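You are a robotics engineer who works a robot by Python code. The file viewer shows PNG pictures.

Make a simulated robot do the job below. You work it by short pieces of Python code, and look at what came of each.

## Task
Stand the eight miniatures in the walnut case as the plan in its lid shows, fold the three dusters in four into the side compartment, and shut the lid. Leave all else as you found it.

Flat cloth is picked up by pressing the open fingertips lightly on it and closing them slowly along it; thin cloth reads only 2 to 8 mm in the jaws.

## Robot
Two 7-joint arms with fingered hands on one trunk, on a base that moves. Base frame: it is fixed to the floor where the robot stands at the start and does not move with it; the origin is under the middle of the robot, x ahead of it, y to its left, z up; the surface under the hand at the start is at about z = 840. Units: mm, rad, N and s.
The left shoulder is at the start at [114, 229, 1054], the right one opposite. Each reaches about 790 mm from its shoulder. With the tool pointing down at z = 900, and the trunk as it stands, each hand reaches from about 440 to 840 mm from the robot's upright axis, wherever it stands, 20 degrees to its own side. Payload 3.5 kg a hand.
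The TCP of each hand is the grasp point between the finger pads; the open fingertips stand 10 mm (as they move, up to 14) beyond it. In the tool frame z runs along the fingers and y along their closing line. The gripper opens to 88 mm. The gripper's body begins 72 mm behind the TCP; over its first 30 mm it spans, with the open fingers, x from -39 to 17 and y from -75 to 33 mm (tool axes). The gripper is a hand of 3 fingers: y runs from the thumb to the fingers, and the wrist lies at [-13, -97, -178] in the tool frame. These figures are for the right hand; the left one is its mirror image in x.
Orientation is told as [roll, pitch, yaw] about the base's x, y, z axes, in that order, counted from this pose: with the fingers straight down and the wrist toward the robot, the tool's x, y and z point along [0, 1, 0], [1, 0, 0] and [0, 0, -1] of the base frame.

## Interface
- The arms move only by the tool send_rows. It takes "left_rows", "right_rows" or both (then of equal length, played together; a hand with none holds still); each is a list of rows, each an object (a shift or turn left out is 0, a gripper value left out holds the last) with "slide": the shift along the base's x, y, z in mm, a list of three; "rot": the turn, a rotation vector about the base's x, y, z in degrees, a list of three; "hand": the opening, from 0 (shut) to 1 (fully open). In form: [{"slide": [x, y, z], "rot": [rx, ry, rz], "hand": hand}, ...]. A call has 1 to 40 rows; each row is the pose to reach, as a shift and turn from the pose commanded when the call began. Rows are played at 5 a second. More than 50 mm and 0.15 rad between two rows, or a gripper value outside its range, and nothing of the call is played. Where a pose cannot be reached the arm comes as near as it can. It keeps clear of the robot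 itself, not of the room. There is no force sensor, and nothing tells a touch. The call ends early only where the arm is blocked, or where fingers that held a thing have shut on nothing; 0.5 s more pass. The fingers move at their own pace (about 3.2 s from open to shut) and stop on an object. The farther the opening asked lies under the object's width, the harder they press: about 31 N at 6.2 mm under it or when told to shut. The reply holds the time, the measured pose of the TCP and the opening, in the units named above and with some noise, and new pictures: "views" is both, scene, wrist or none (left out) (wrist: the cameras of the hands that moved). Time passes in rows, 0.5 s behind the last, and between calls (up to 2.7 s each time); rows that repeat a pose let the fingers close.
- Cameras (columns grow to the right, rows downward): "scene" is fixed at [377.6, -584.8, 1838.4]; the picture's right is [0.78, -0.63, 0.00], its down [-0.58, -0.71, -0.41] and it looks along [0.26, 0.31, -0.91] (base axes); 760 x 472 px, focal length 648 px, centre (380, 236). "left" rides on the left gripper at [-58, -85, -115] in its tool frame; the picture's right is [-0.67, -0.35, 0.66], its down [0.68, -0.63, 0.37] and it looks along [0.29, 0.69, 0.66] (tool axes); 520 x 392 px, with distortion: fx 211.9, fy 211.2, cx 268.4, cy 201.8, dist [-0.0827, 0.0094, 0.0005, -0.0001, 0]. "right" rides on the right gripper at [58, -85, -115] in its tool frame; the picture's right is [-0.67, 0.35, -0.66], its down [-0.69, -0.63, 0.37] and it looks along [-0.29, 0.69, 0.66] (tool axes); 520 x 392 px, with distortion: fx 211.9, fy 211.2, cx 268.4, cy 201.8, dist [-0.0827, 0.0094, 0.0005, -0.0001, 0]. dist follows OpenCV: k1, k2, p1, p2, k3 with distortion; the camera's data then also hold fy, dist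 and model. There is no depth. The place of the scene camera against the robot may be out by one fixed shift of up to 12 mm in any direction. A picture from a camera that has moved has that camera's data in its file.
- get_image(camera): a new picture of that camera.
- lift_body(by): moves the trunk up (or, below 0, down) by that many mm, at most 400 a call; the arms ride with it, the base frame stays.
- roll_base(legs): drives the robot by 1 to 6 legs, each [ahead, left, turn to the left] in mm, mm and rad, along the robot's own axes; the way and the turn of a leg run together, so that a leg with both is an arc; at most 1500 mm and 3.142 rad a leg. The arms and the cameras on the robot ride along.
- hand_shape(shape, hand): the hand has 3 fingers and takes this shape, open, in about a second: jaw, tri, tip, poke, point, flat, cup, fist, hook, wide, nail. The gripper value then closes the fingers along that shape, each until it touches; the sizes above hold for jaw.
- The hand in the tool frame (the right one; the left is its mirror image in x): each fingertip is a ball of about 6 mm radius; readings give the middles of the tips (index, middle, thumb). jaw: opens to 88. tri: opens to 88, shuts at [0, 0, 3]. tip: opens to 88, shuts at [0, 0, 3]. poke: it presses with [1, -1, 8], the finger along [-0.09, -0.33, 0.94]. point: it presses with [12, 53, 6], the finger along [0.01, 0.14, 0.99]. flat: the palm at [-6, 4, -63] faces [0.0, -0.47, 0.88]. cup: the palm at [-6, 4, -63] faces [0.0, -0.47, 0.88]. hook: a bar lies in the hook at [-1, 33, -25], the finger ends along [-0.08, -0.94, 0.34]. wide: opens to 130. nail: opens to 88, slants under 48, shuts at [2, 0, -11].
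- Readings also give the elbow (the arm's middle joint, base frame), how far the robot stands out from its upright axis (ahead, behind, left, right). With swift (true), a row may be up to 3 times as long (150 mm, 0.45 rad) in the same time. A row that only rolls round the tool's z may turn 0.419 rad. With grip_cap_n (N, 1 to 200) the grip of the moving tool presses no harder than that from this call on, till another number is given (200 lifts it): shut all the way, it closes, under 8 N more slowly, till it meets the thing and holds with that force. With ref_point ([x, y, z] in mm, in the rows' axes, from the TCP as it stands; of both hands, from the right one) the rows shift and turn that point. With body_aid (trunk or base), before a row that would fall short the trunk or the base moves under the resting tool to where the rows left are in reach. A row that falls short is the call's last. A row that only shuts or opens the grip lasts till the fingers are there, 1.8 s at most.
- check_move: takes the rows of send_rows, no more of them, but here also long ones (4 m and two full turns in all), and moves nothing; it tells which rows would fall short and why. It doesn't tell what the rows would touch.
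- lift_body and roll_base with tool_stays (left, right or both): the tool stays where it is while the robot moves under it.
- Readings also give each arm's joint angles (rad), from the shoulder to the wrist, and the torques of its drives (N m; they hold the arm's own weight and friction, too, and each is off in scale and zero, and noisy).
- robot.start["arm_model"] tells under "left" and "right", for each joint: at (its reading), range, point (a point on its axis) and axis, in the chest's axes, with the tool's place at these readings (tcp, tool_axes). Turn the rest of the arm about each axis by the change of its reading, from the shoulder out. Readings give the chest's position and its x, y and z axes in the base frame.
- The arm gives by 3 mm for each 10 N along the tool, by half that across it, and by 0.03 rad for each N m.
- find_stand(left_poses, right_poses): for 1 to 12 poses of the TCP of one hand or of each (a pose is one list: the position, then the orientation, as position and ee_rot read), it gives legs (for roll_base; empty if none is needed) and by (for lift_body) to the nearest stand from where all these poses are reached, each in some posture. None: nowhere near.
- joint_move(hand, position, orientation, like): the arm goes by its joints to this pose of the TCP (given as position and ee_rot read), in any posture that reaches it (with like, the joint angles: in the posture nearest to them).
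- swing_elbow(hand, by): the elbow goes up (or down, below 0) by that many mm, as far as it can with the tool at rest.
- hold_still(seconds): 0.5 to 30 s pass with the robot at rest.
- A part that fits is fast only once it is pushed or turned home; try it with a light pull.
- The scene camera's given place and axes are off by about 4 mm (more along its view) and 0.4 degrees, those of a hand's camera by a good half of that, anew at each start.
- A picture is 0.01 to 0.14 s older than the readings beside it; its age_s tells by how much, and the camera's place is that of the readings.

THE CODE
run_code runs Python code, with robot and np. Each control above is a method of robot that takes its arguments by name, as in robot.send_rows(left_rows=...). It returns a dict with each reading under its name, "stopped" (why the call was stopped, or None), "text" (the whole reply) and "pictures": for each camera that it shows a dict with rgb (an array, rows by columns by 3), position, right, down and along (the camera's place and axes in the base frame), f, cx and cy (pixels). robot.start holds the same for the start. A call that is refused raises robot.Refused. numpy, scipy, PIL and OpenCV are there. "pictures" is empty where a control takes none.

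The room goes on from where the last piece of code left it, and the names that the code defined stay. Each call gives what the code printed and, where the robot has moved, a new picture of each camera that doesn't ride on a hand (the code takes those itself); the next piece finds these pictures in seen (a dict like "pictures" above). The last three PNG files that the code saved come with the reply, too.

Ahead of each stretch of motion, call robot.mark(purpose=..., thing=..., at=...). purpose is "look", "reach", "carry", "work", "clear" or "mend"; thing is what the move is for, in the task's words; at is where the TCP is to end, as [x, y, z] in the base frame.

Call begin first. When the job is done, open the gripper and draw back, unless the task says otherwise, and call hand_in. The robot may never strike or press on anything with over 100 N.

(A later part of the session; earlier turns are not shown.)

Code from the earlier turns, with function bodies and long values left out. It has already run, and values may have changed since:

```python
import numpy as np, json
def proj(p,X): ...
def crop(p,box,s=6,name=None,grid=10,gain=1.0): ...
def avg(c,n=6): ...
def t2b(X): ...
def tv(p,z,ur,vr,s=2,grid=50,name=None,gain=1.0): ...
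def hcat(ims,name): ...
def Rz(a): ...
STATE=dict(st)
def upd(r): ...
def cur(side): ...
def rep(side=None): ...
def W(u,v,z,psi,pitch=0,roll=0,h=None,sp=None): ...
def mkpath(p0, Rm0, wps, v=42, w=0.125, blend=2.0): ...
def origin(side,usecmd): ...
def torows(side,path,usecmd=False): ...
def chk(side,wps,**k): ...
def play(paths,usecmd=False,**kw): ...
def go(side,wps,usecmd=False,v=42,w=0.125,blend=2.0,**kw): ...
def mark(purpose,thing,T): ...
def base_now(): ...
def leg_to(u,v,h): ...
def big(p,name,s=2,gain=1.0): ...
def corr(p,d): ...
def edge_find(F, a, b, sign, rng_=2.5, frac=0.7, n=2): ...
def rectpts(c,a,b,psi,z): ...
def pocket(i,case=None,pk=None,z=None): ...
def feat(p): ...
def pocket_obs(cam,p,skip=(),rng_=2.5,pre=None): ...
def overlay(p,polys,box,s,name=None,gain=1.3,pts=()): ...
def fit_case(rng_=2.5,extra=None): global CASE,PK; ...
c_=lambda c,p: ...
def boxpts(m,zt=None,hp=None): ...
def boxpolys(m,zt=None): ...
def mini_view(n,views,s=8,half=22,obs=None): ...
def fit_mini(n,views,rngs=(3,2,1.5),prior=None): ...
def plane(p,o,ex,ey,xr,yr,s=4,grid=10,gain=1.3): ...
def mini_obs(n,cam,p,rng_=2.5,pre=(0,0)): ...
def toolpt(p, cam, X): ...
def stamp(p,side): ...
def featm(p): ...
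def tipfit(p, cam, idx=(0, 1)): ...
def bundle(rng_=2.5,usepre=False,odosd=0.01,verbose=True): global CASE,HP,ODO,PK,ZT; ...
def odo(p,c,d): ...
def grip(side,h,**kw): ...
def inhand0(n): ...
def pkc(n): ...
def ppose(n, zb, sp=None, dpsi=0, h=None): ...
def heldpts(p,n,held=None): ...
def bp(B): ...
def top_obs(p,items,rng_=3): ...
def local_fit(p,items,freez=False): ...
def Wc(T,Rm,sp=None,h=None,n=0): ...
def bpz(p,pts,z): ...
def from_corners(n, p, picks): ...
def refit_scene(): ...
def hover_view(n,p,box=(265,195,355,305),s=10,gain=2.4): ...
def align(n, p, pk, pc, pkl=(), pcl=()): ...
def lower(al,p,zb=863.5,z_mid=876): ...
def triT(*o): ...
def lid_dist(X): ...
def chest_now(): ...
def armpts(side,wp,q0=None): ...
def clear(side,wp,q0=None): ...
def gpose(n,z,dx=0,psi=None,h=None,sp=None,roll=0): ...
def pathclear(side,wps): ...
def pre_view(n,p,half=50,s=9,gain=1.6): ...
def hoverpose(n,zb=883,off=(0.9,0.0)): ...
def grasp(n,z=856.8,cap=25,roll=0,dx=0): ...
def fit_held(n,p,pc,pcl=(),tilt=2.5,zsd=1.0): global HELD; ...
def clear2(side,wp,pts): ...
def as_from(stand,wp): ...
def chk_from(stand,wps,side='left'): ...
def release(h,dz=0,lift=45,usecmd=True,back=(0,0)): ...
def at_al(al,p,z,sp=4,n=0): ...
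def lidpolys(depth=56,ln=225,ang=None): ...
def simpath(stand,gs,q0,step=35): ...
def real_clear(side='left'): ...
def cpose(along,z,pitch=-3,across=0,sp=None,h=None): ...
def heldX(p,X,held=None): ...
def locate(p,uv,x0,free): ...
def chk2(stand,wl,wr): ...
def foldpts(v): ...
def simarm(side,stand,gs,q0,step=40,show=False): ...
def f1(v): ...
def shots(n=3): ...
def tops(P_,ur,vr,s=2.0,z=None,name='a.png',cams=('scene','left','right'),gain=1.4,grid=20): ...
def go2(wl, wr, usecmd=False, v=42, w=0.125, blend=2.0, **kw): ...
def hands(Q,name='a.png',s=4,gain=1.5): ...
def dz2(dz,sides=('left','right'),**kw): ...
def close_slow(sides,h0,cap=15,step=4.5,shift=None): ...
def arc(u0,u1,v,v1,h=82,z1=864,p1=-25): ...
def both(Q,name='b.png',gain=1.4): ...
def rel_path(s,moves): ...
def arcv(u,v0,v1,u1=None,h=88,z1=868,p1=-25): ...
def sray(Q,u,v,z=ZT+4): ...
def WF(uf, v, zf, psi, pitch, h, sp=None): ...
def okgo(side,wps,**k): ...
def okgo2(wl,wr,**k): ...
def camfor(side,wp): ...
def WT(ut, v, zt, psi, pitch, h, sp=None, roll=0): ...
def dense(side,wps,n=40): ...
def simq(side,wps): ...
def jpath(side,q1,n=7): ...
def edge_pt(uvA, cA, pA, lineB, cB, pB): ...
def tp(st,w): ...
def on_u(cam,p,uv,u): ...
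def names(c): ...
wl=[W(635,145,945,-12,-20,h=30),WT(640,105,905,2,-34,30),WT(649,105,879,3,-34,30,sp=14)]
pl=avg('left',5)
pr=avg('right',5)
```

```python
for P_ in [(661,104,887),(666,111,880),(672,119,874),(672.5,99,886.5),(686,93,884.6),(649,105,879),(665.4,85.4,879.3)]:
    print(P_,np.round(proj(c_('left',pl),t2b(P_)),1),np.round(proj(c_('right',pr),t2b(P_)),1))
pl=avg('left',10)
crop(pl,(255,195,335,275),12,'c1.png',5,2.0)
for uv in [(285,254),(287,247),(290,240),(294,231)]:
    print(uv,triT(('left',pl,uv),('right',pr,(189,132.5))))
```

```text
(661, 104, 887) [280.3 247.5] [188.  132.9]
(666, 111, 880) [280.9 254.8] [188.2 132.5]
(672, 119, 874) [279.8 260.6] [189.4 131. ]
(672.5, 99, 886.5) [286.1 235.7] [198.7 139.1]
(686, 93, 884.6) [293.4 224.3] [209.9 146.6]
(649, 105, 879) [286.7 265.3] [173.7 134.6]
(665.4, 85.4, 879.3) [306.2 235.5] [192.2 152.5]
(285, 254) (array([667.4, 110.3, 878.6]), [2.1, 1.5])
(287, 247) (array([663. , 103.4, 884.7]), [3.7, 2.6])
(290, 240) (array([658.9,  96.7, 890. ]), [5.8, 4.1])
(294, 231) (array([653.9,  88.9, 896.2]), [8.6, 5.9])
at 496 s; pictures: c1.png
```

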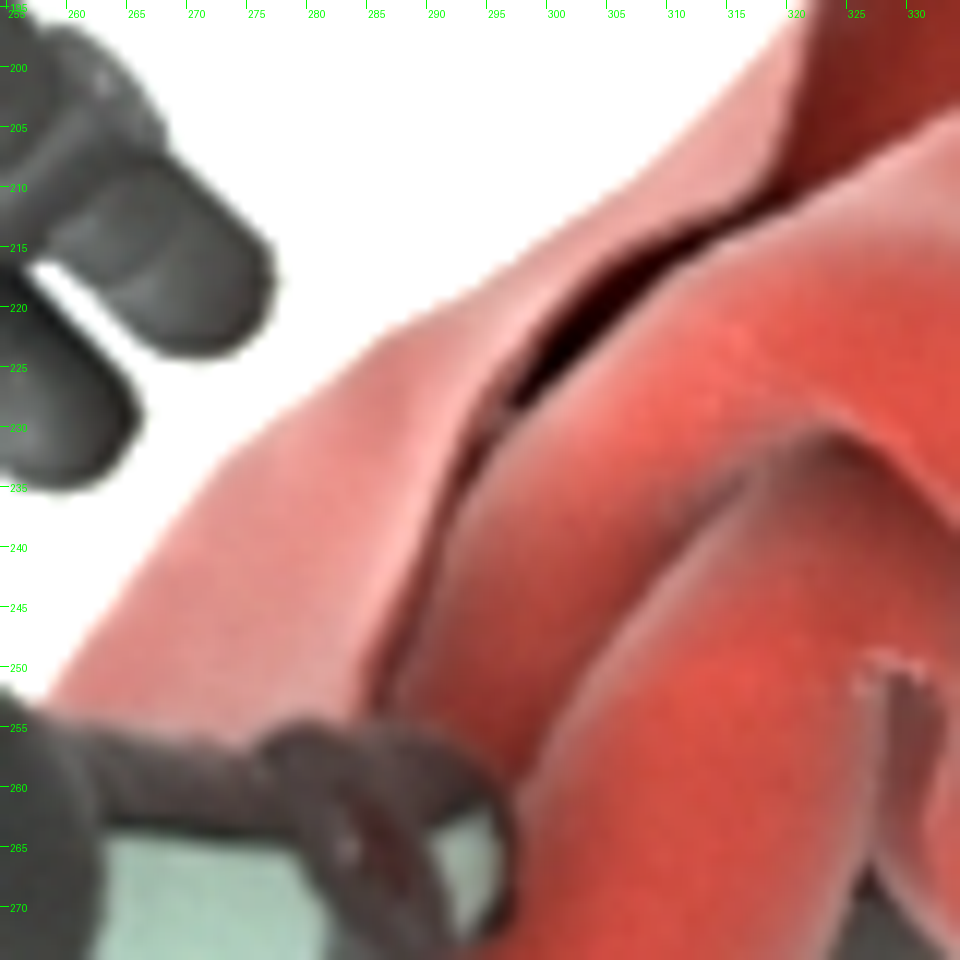

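```python
okgo('left',[WT(653,104,874.5,3,-34,30,sp=8),WT(667,105,873.5,3,-34,30,sp=8),WT(677,108,876,3,-34,30,sp=8)],blend=1.0)
pl=avg('left',4); pr=avg('right',4)
hcat([crop(pl,(220,170,380,330),5,None,10,1.8),crop(pr,(130,70,270,230),5,None,10,1.8)],'c1.png')
```

```text
left T [694.4 109.8 891. ] roll,pitch,psi [  0.3 -34.    2.6] w 29.8 q [ 1.59  0.46 -1.06  1.28  0.53 -1.43  1.74] elbT [354. 356. 969.]
t 498.4 stopped None
at 498 s; pictures: scene, c1.png
```

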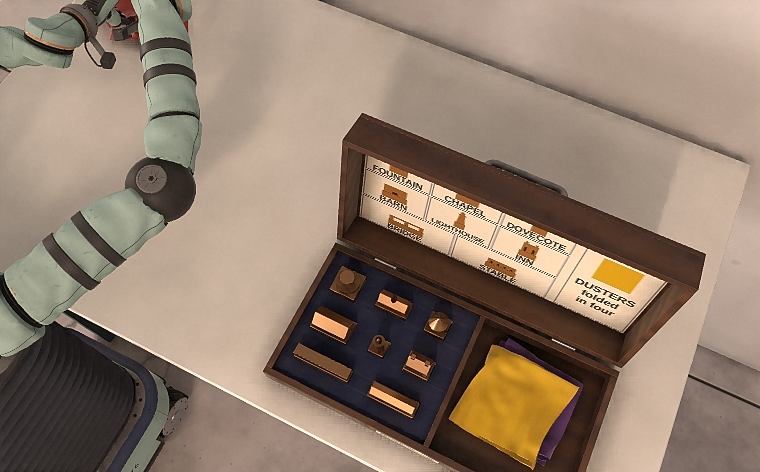

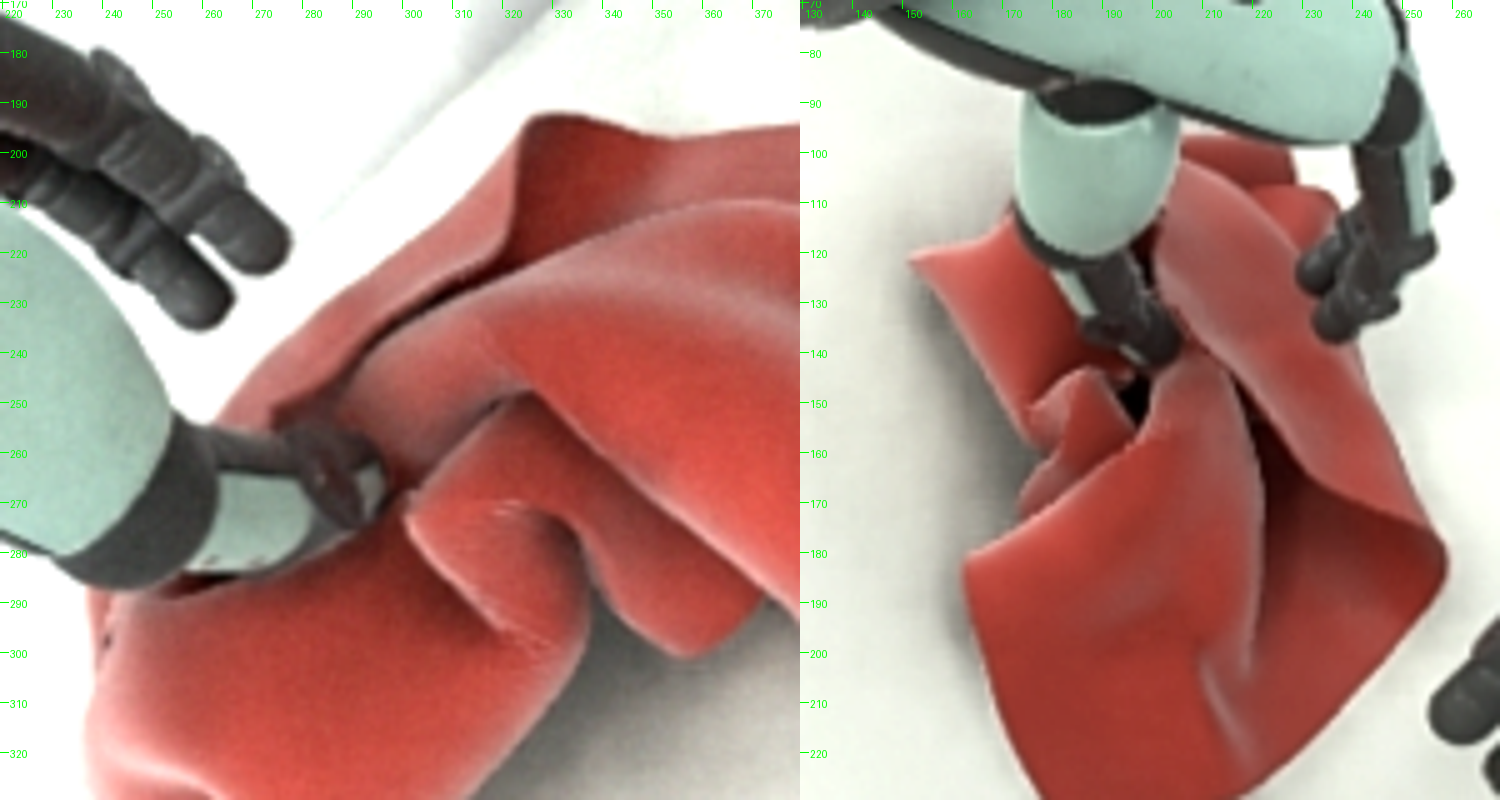

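```python
pl=avg('left',10); pr=avg('right',10)
hcat([crop(pl,(250,205,330,285),10,None,5,2.1),crop(pr,(175,95,255,175),10,None,5,2.1)],'c1.png')
print(triT(('left',pl,(273,251)),('right',pr,(201,127))))
for uv in [(280,247),(288,243),(296,234),(310,225)]:
    print('edgeAB',uv,edge_pt(uv,'left',pl,((201,127),(230,163)),'right',pr))
```

```text
(array([673.6, 107.4, 893.9]), [3.1, 1.9])
edgeAB (280, 247) (0.1, array([685.9, 106.6, 886.7]), np.float64(0.24))
edgeAB (288, 243) (0.0, array([694.3, 104.2, 881.6]), np.float64(0.4))
edgeAB (296, 234) (0.0, array([700.3,  97. , 880.3]), np.float64(0.58))
edgeAB (310, 225) (0.0, array([717. ,  89.5, 871.3]), np.float64(0.88))
at 498 s; pictures: c1.png
```

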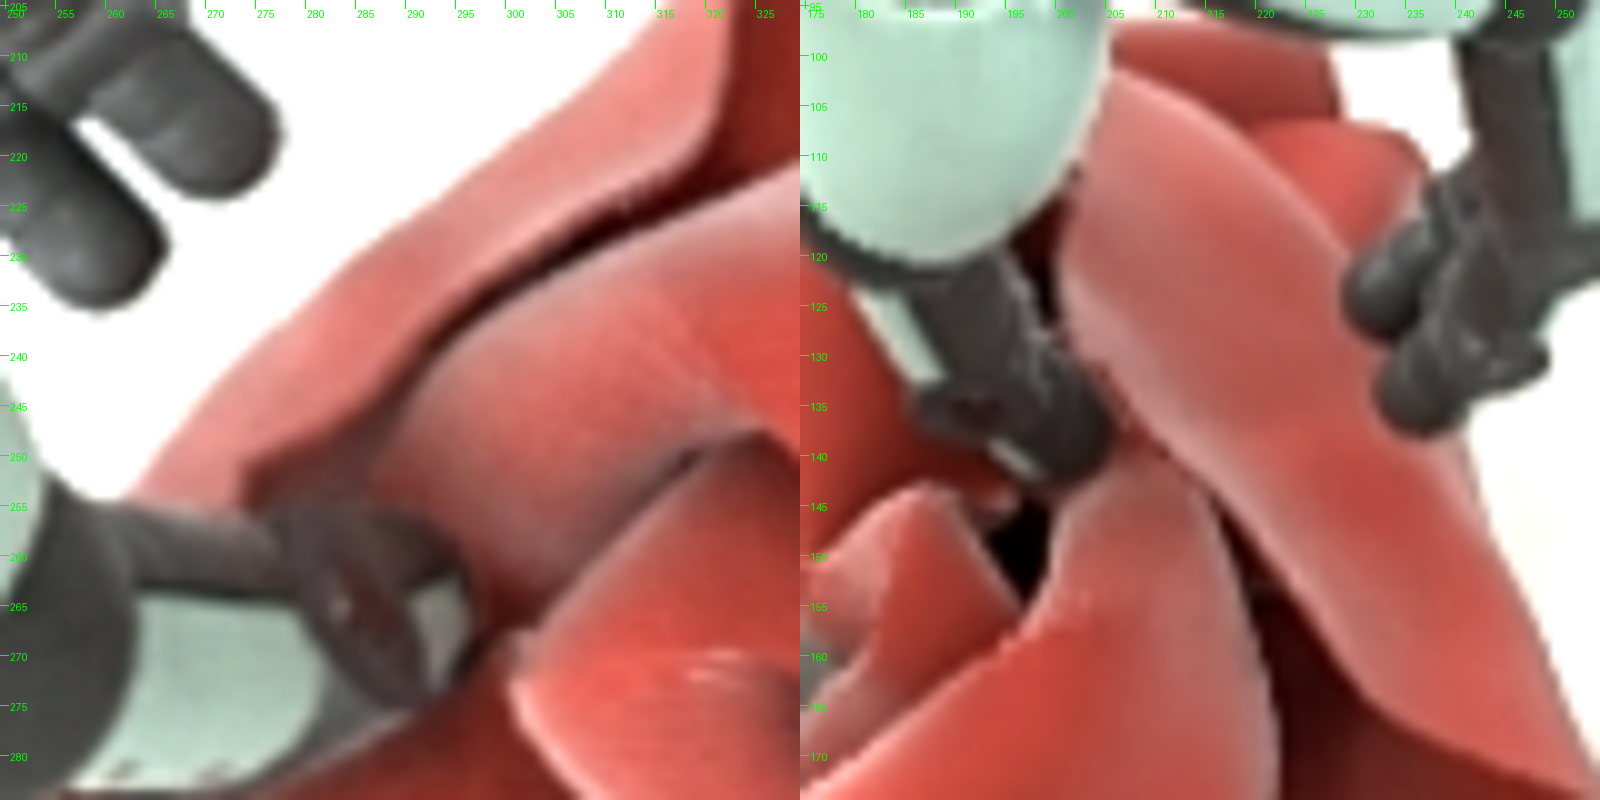

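```python
wl=[WT(678,109.5,879,-3,-17,24),WF(711,107,881,-7,-3,20)]
print(chk2(None,dense('left',wl),None))
okgo('left',wl,blend=1.2)
pl=avg('left',4); pr=avg('right',4)
hcat([crop(pl,(230,180,330,280),8,None,10,2.0),crop(pr,(165,85,265,185),8,None,10,2.0)],'c1.png')
```

```text
ok
left T [694.6 108.9 883.8] roll,pitch,psi [ 0.  -2.9 -6.9] w 20.6 q [ 1.76  0.34 -0.9   0.78  1.21 -1.41  1.07] elbT [ 359.  307. 1017.]
t 500.2 stopped None
at 500 s; pictures: scene, c1.png
```

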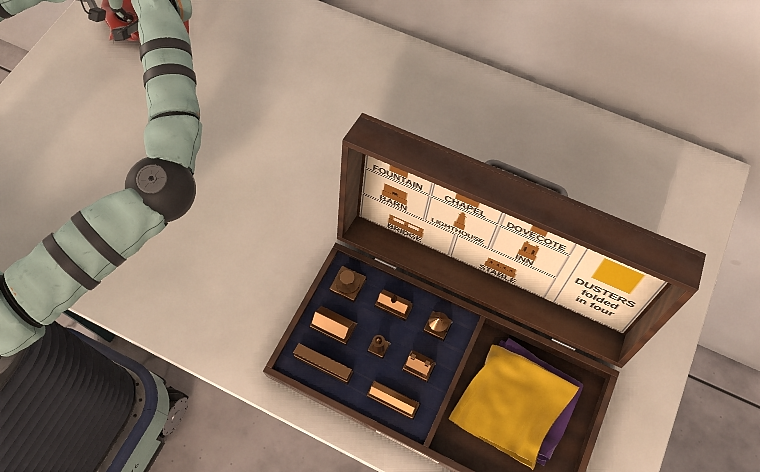

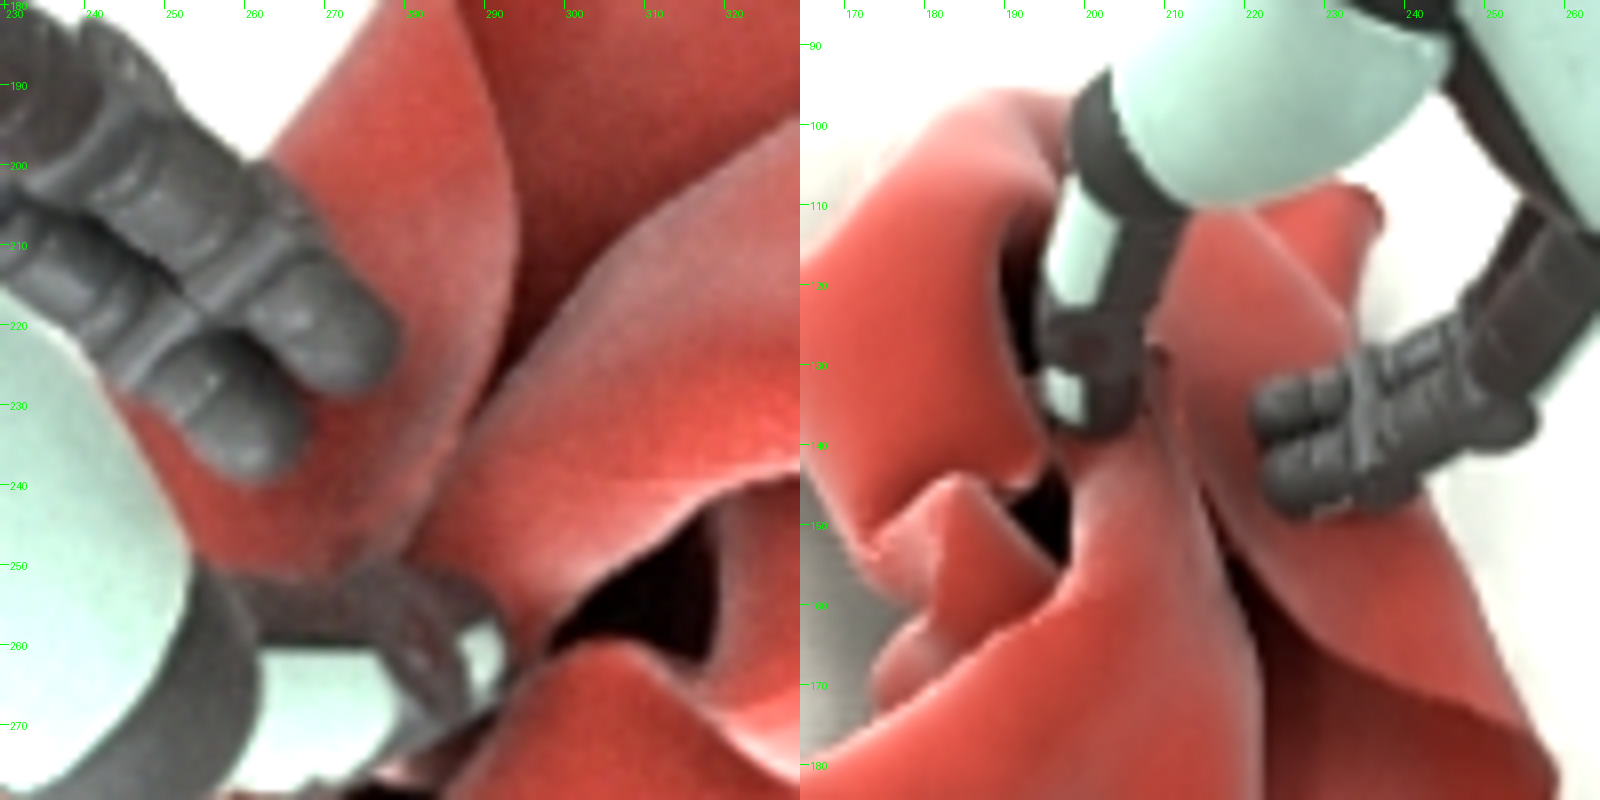

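```python
mark('work','red duster',(680,125,925))
path=[]
for (uf,zf,h) in [(708,881,16.5),(704,882,13),(700,883.5,0),(697,884.5,0)]:
    hh=h if h>0 else (8 if uf==700 else 3)
    w_=WF(uf,108,zf,-7,-1,hh); path.append((w_['p'],w_['R'],h))
path+= [path[-1]]*2
play({'left':path},False,grip_cap_n=15); rep('left')
play({'left':rel_path('left',[((0,0,8),2,0),((-8,12,38),3,0)])},True); rep('left')
pl=avg('left',4); pr=avg('right',4)
hcat([crop(pl,(220,150,400,330),5,None,10,1.9),crop(pr,(130,60,280,240),5,None,10,1.9)],'c1.png')
```

```text
left T [688.5 109.6 887.5] roll,pitch,psi [ 0.1 -1.2 -6.9] w 0.0 q [ 1.77  0.34 -0.89  0.79  1.24 -1.46  1.08] elbT [ 360.  308. 1020.]
t 502.6 stopped None
left T [679.9 121.2 925.1] roll,pitch,psi [ 0.  -1.2 -6.9] w 0.0 q [ 1.8   0.42 -0.88  0.89  1.33 -1.56  1.13] elbT [ 362.  326. 1036.]
t 504.2 stopped None
at 504 s; pictures: scene, c1.png
```

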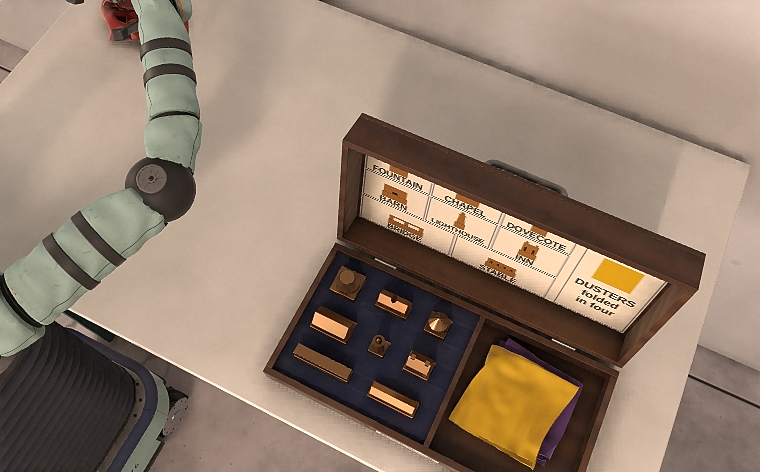

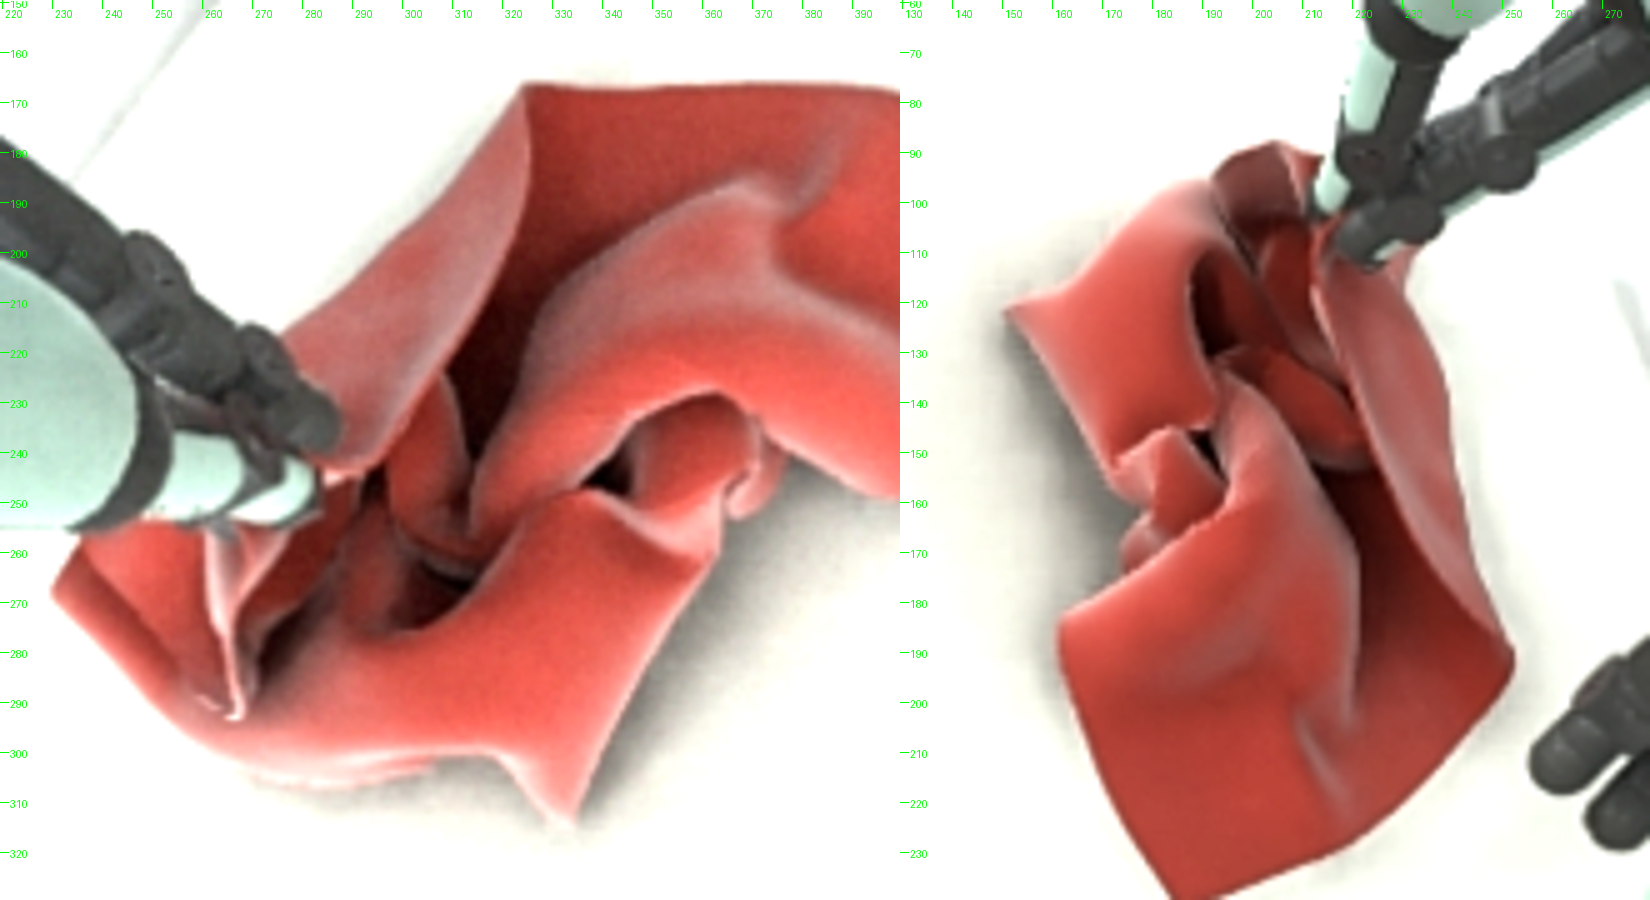

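```python
print(STATE['left_fingertips'])
pl=avg('left',8); pr=avg('right',8)
hcat([crop(pl,(300,130,480,290),5,None,10,1.6),crop(pr,(140,150,280,270),6,None,10,1.7)],'c1.png')
hcat([tv(c_('right',pr),843,(600,780),(-40,120),5,10,None,1.7),tv(c_('left',pl),843,(600,780),(-40,120),5,10,None,1.7)],'t1.png')
crop(pr,(195,70,245,130),14,'c2.png',5,2.0)
```

```text
[[-5.7, 1.9, 3.2], [10.5, 0.1, 3.9], [2.4, -1.5, 3.0]]
at 504 s; pictures: c1.png, t1.png, c2.png
```

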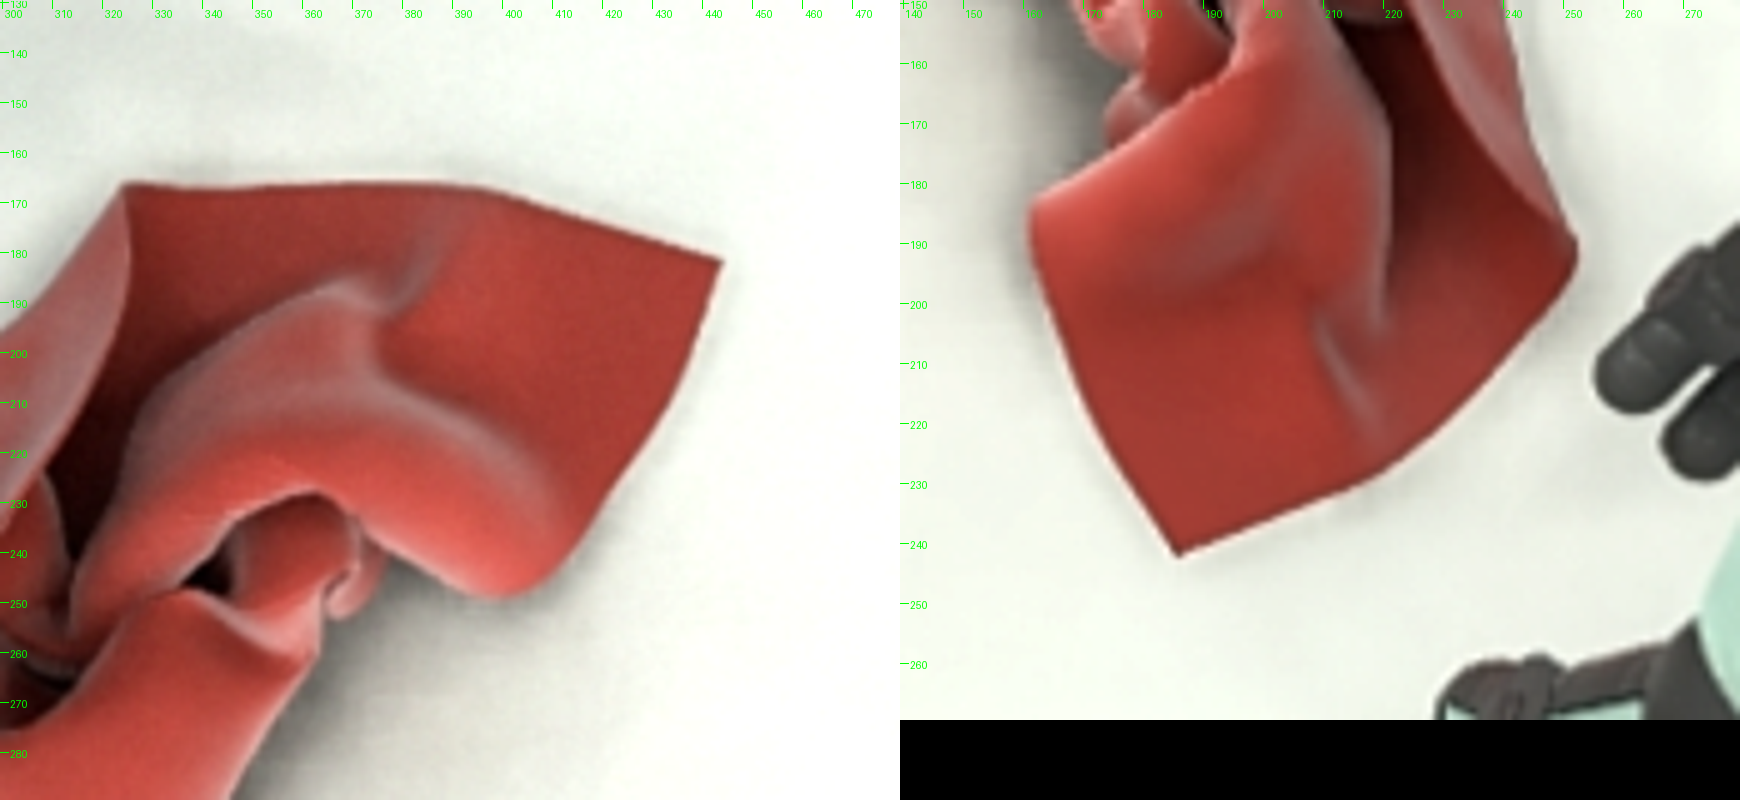

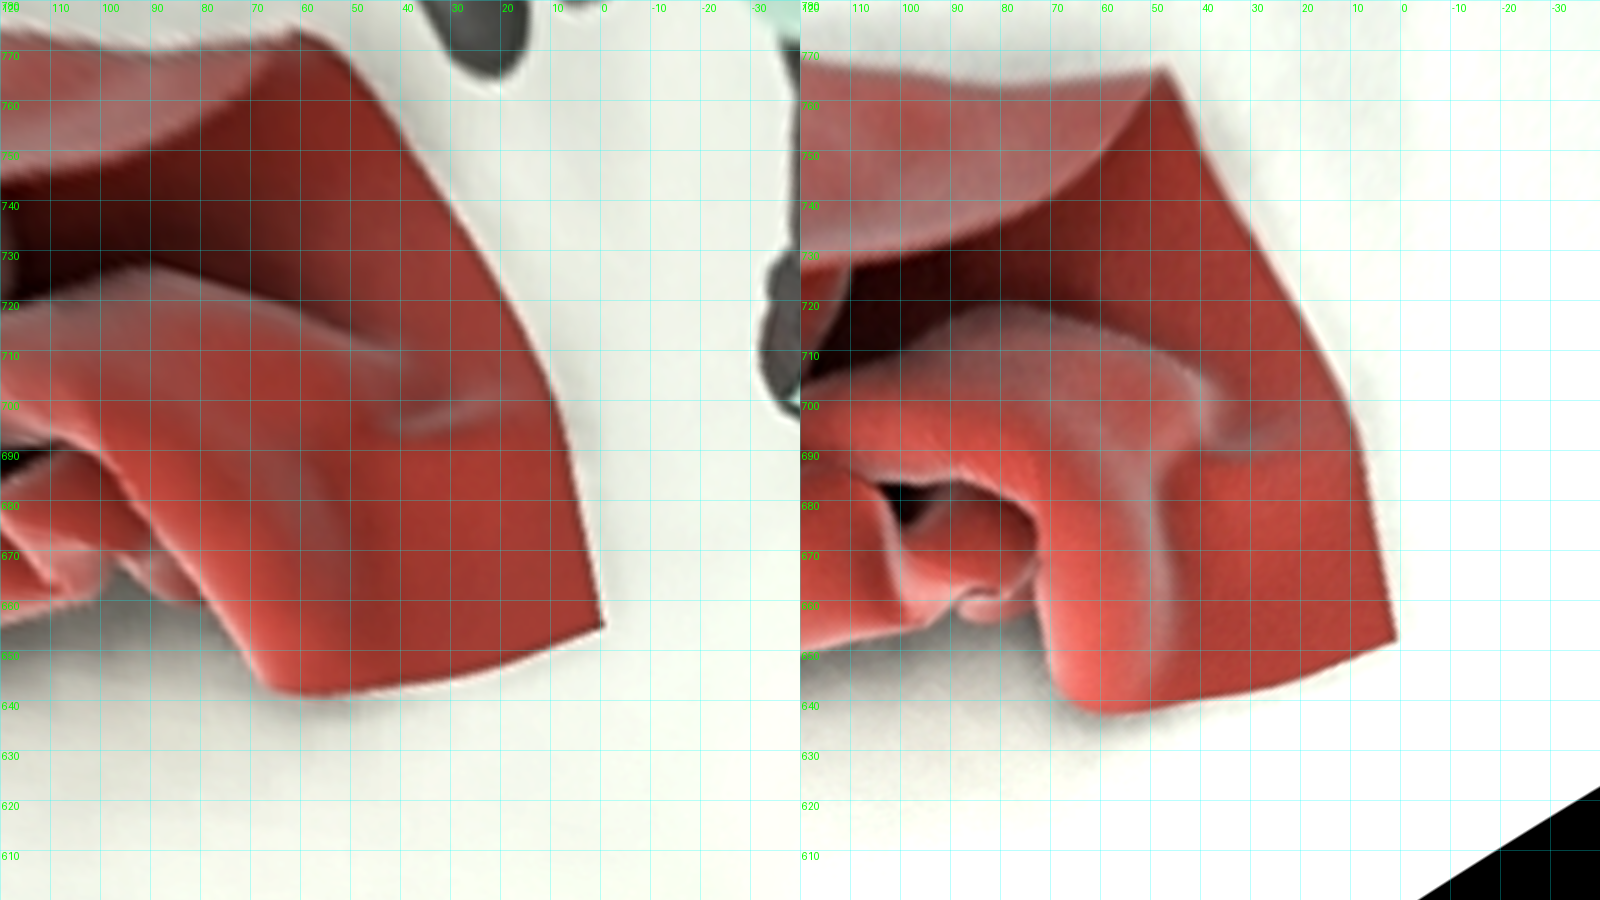

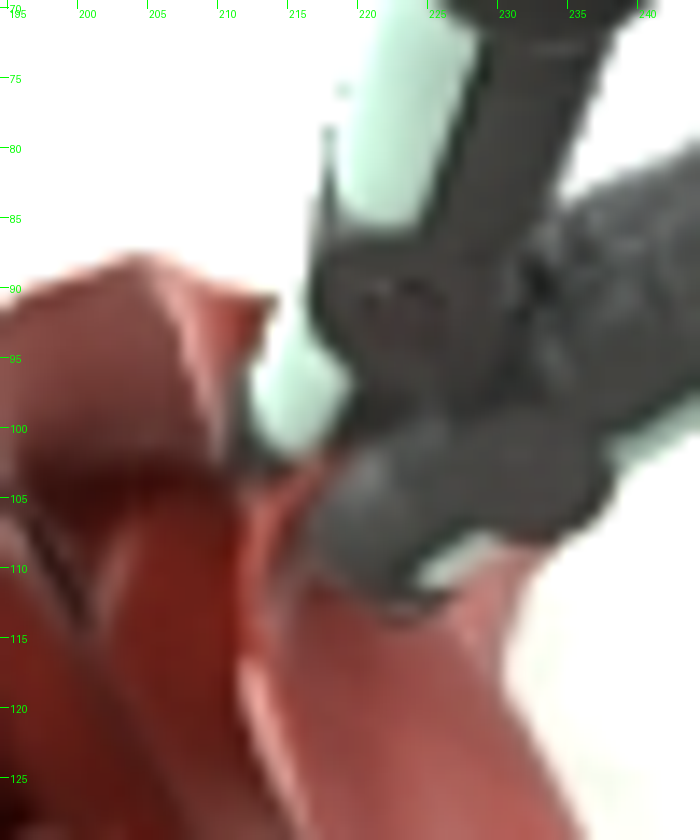

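```python
mark('reach','red duster',(674,20,848))
wr=[W(672,17,880,35,-1,h=29),W(674,20,860,35,-1,h=29,sp=16),W(674,20,848,35,-1,h=29,sp=8)]
print(chk2(None,None,dense('right',wr))); simq('right',wr)
if okgo('right',wr):
    pl=avg('left',3); pr=avg('right',3)
    hcat([crop(pl,(300,100,480,280),5,None,10,1.6),crop(pr,(180,170,340,330),5,None,10,1.7)],'c1.png')
```

```text
ok
   [673.  19. 865.] [ 1.64  0.66 -0.96  1.    1.66 -1.24  0.38] 0.0 [ 354. -196. 1007.]
   [674.  20. 848.] [ 1.59  0.62 -0.89  0.99  1.59 -1.25  0.36] 0.0 [ 353. -191.  990.]
right T [673.2  20.3 850.6] roll,pitch,psi [-0.  -1.1 35.3] w 29.6 q [ 1.71  0.7  -1.2   1.01  1.77 -1.08  0.35] elbT [ 352. -202. 1027.]
t 506.0 stopped None
at 506 s; pictures: scene, c1.png
```

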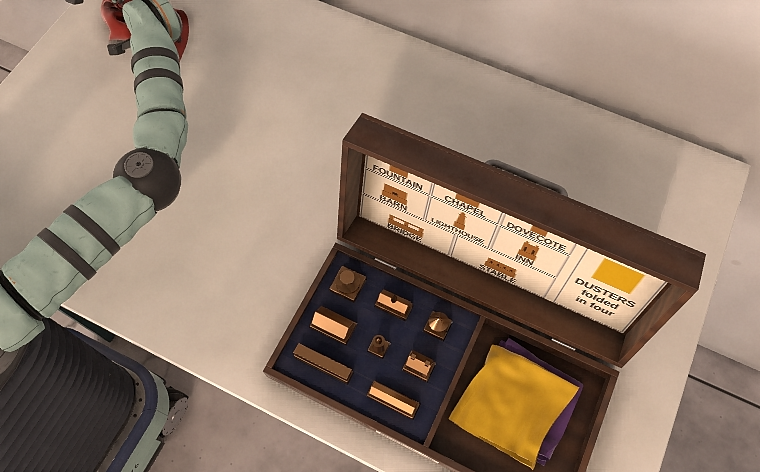

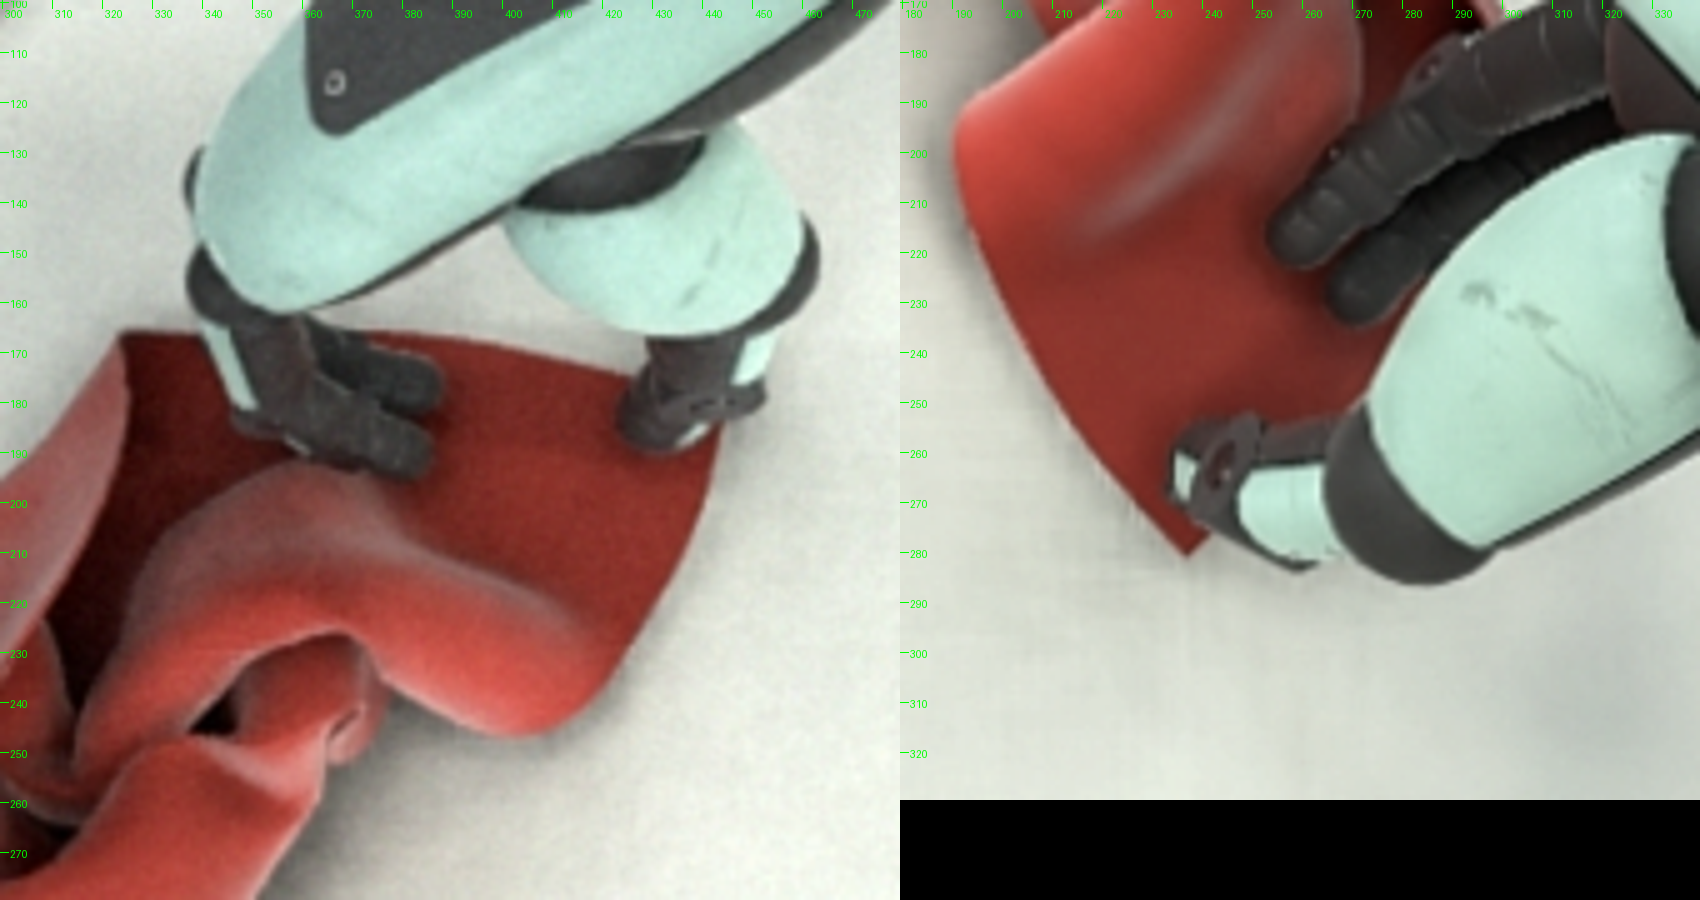

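```python
mark('work','red duster',(670,10,890))
close_slow(['right'],29,cap=11)
play({'right':rel_path('right',[((0,0,0),1,0),((0,0,10),2,0),((-4,-8,42),3,0)])},True); rep(); print(STATE['right_fingertips'])
pl=avg('left',3); pr=avg('right',3)
hcat([crop(pl,(240,80,480,320),4,None,10,1.6),crop(pr,(140,130,340,330),4,None,10,1.7)],'c1.png')
```

```text
left T [679.4 121.6 925.3] roll,pitch,psi [ 0.  -1.2 -6.9] w 0.0 q [ 1.8   0.42 -0.89  0.88  1.33 -1.56  1.13] elbT [ 361.  325. 1037.]
right T [673.7  20.4 849.3] roll,pitch,psi [-0.  -1.1 35.3] w 11.6 q [ 1.71  0.7  -1.2   1.01  1.77 -1.08  0.35] elbT [ 352. -202. 1026.]
t 507.6 stopped None
right [[5.4, 7.7, 1.6], [-8.9, 9.0, 1.8], [0.8, -3.6, 0.2]]
!! time: 509.7
left_position: [564.9, 397.3, 925.0]
left_ee_rot: [0.0, -0.021, 0.316]
left_gripper_width: 0.0
left_shape: jaw
left_fingertips: [[-5.7, 1.9, 3.2], [10.5, 0.1, 3.9], [2.4, -1.5, 3.0]]
left_joint angles: [1.803, 0.415, -0.887, 0.885, 1.328, -1.562, 1.133]
left_joint torques: [16.59, 5.38, 3.57, 2.26, -0.14, 0.02, 0.05]
left_elbow: [190.0, 448.0, 1037.0]
right_position: [602.2, 294.1, 890.7]
right_ee_rot: [0.002, -0.017, 1.052]
right_gripper_width: 0.0
right_shape: jaw
right_fingertips: [[5.4, 3.8, 3.4], [-9.2, 3.5, 2.7], [-0.2, -3.8, 2.0]]
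right_joint angles: [1.763, 0.752, -1.171, 1
left T [679.9 121.3 925. ] roll,pitch,psi [ 0.  -1.2 -6.9] w 0.0 q [ 1.8   0.42 -0.89  0.88  1.33 -1.56  1.13] elbT [ 362.  326. 1037.]
right T [670.1  12.  890.7] roll,pitch,psi [ 0.1 -1.  35.3] w 0.0 q [ 1.76  0.75 -1.17  1.05  1.82 -1.17  0.39] elbT [ 348. -211. 1047.]
t 509.7 stopped stopped in row 6 (right hand): the held thing left the tool; the commanded pose is now the measured one
[[5.4, 3.8, 3.4], [-9.2, 3.5, 2.7], [-0.2, -3.8, 2.0]]
at 510 s; pictures: scene, c1.png
```

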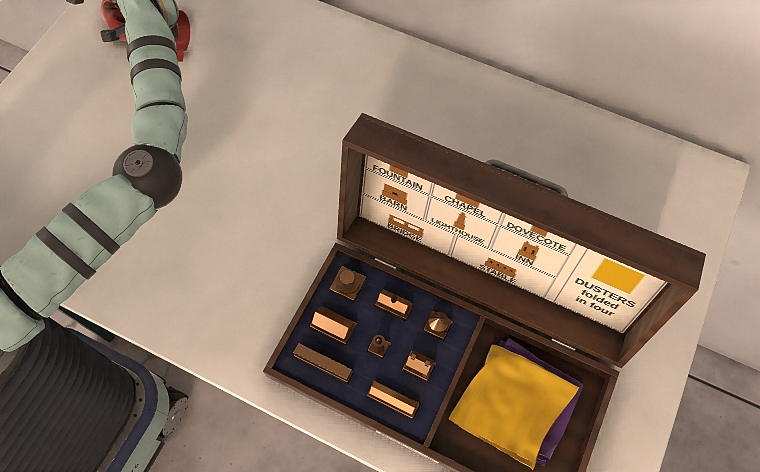

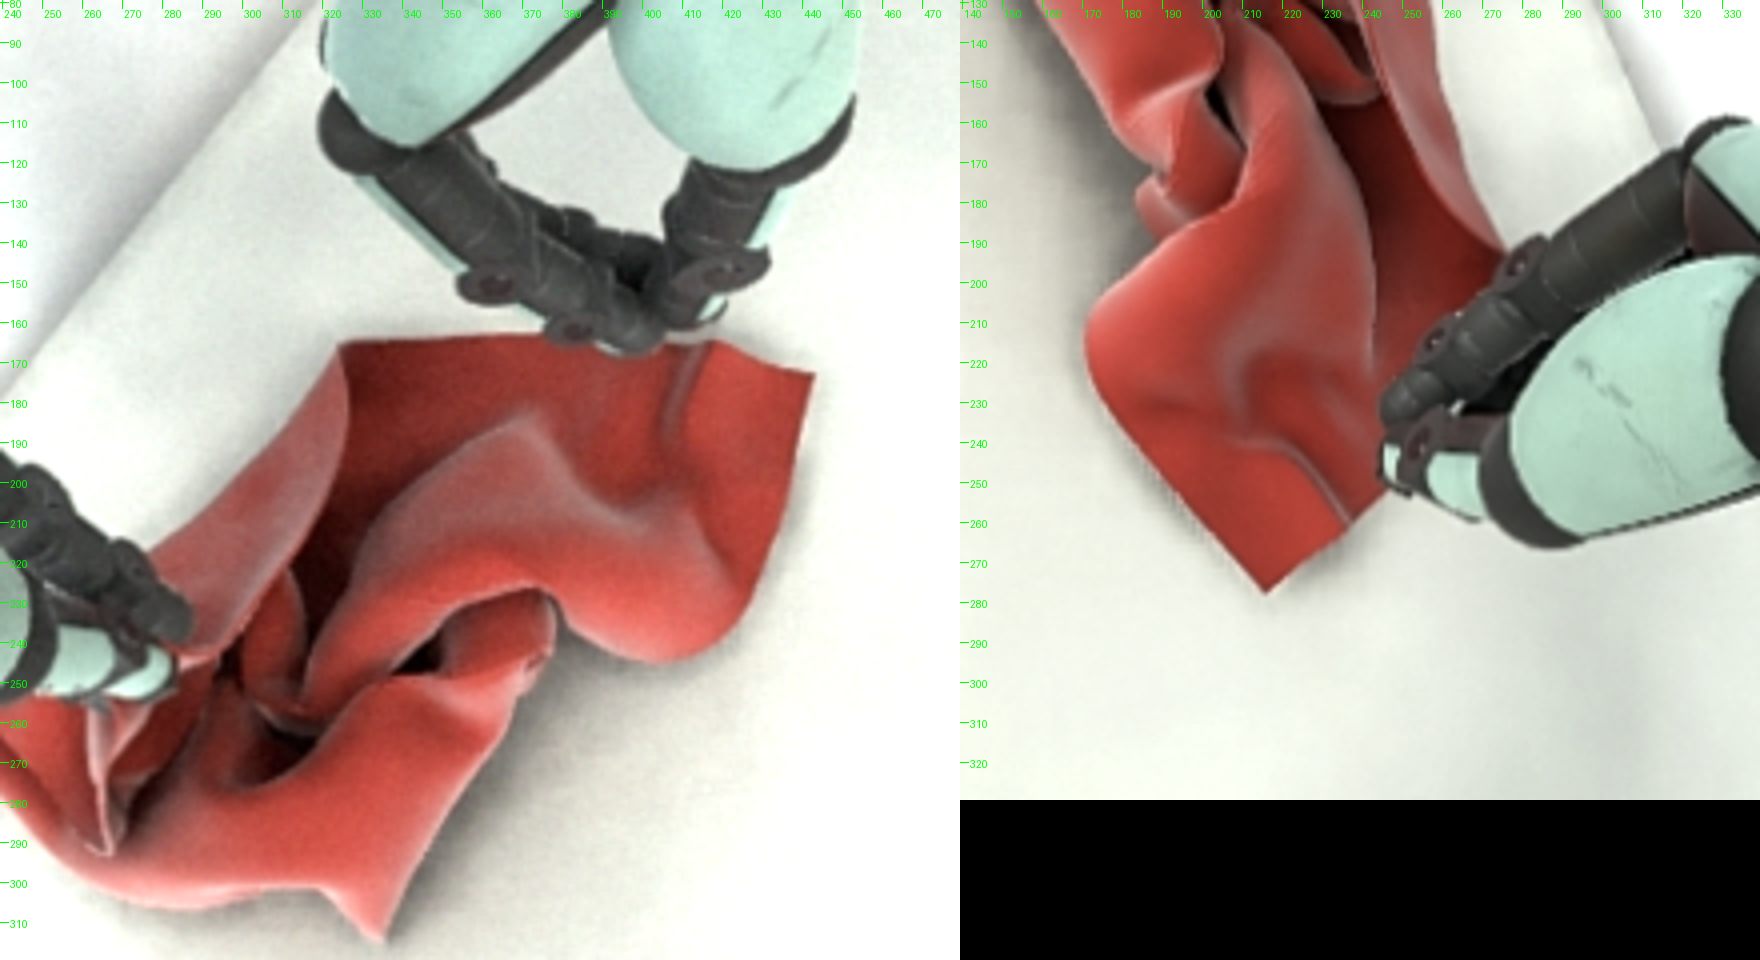

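```python
pl=avg('left',5); pr=avg('right',5)
hcat([tv(c_('right',pr),843,(600,780),(-40,120),5,10,None,1.7),tv(c_('left',pl),843,(600,780),(-40,120),5,10,None,1.7)],'t1.png')
print(triT(('left',pl,(443.5,173)),('right',pr,(216.3,278))), triT(('left',pl,(416,164.5)),('right',pr,(237,261))))
```

```text
(array([658.1,  -6. , 843.9]), [1.7, 1.7]) (array([677.2,   0.9, 852.4]), [1.5, 1.5])
at 510 s; pictures: t1.png
```

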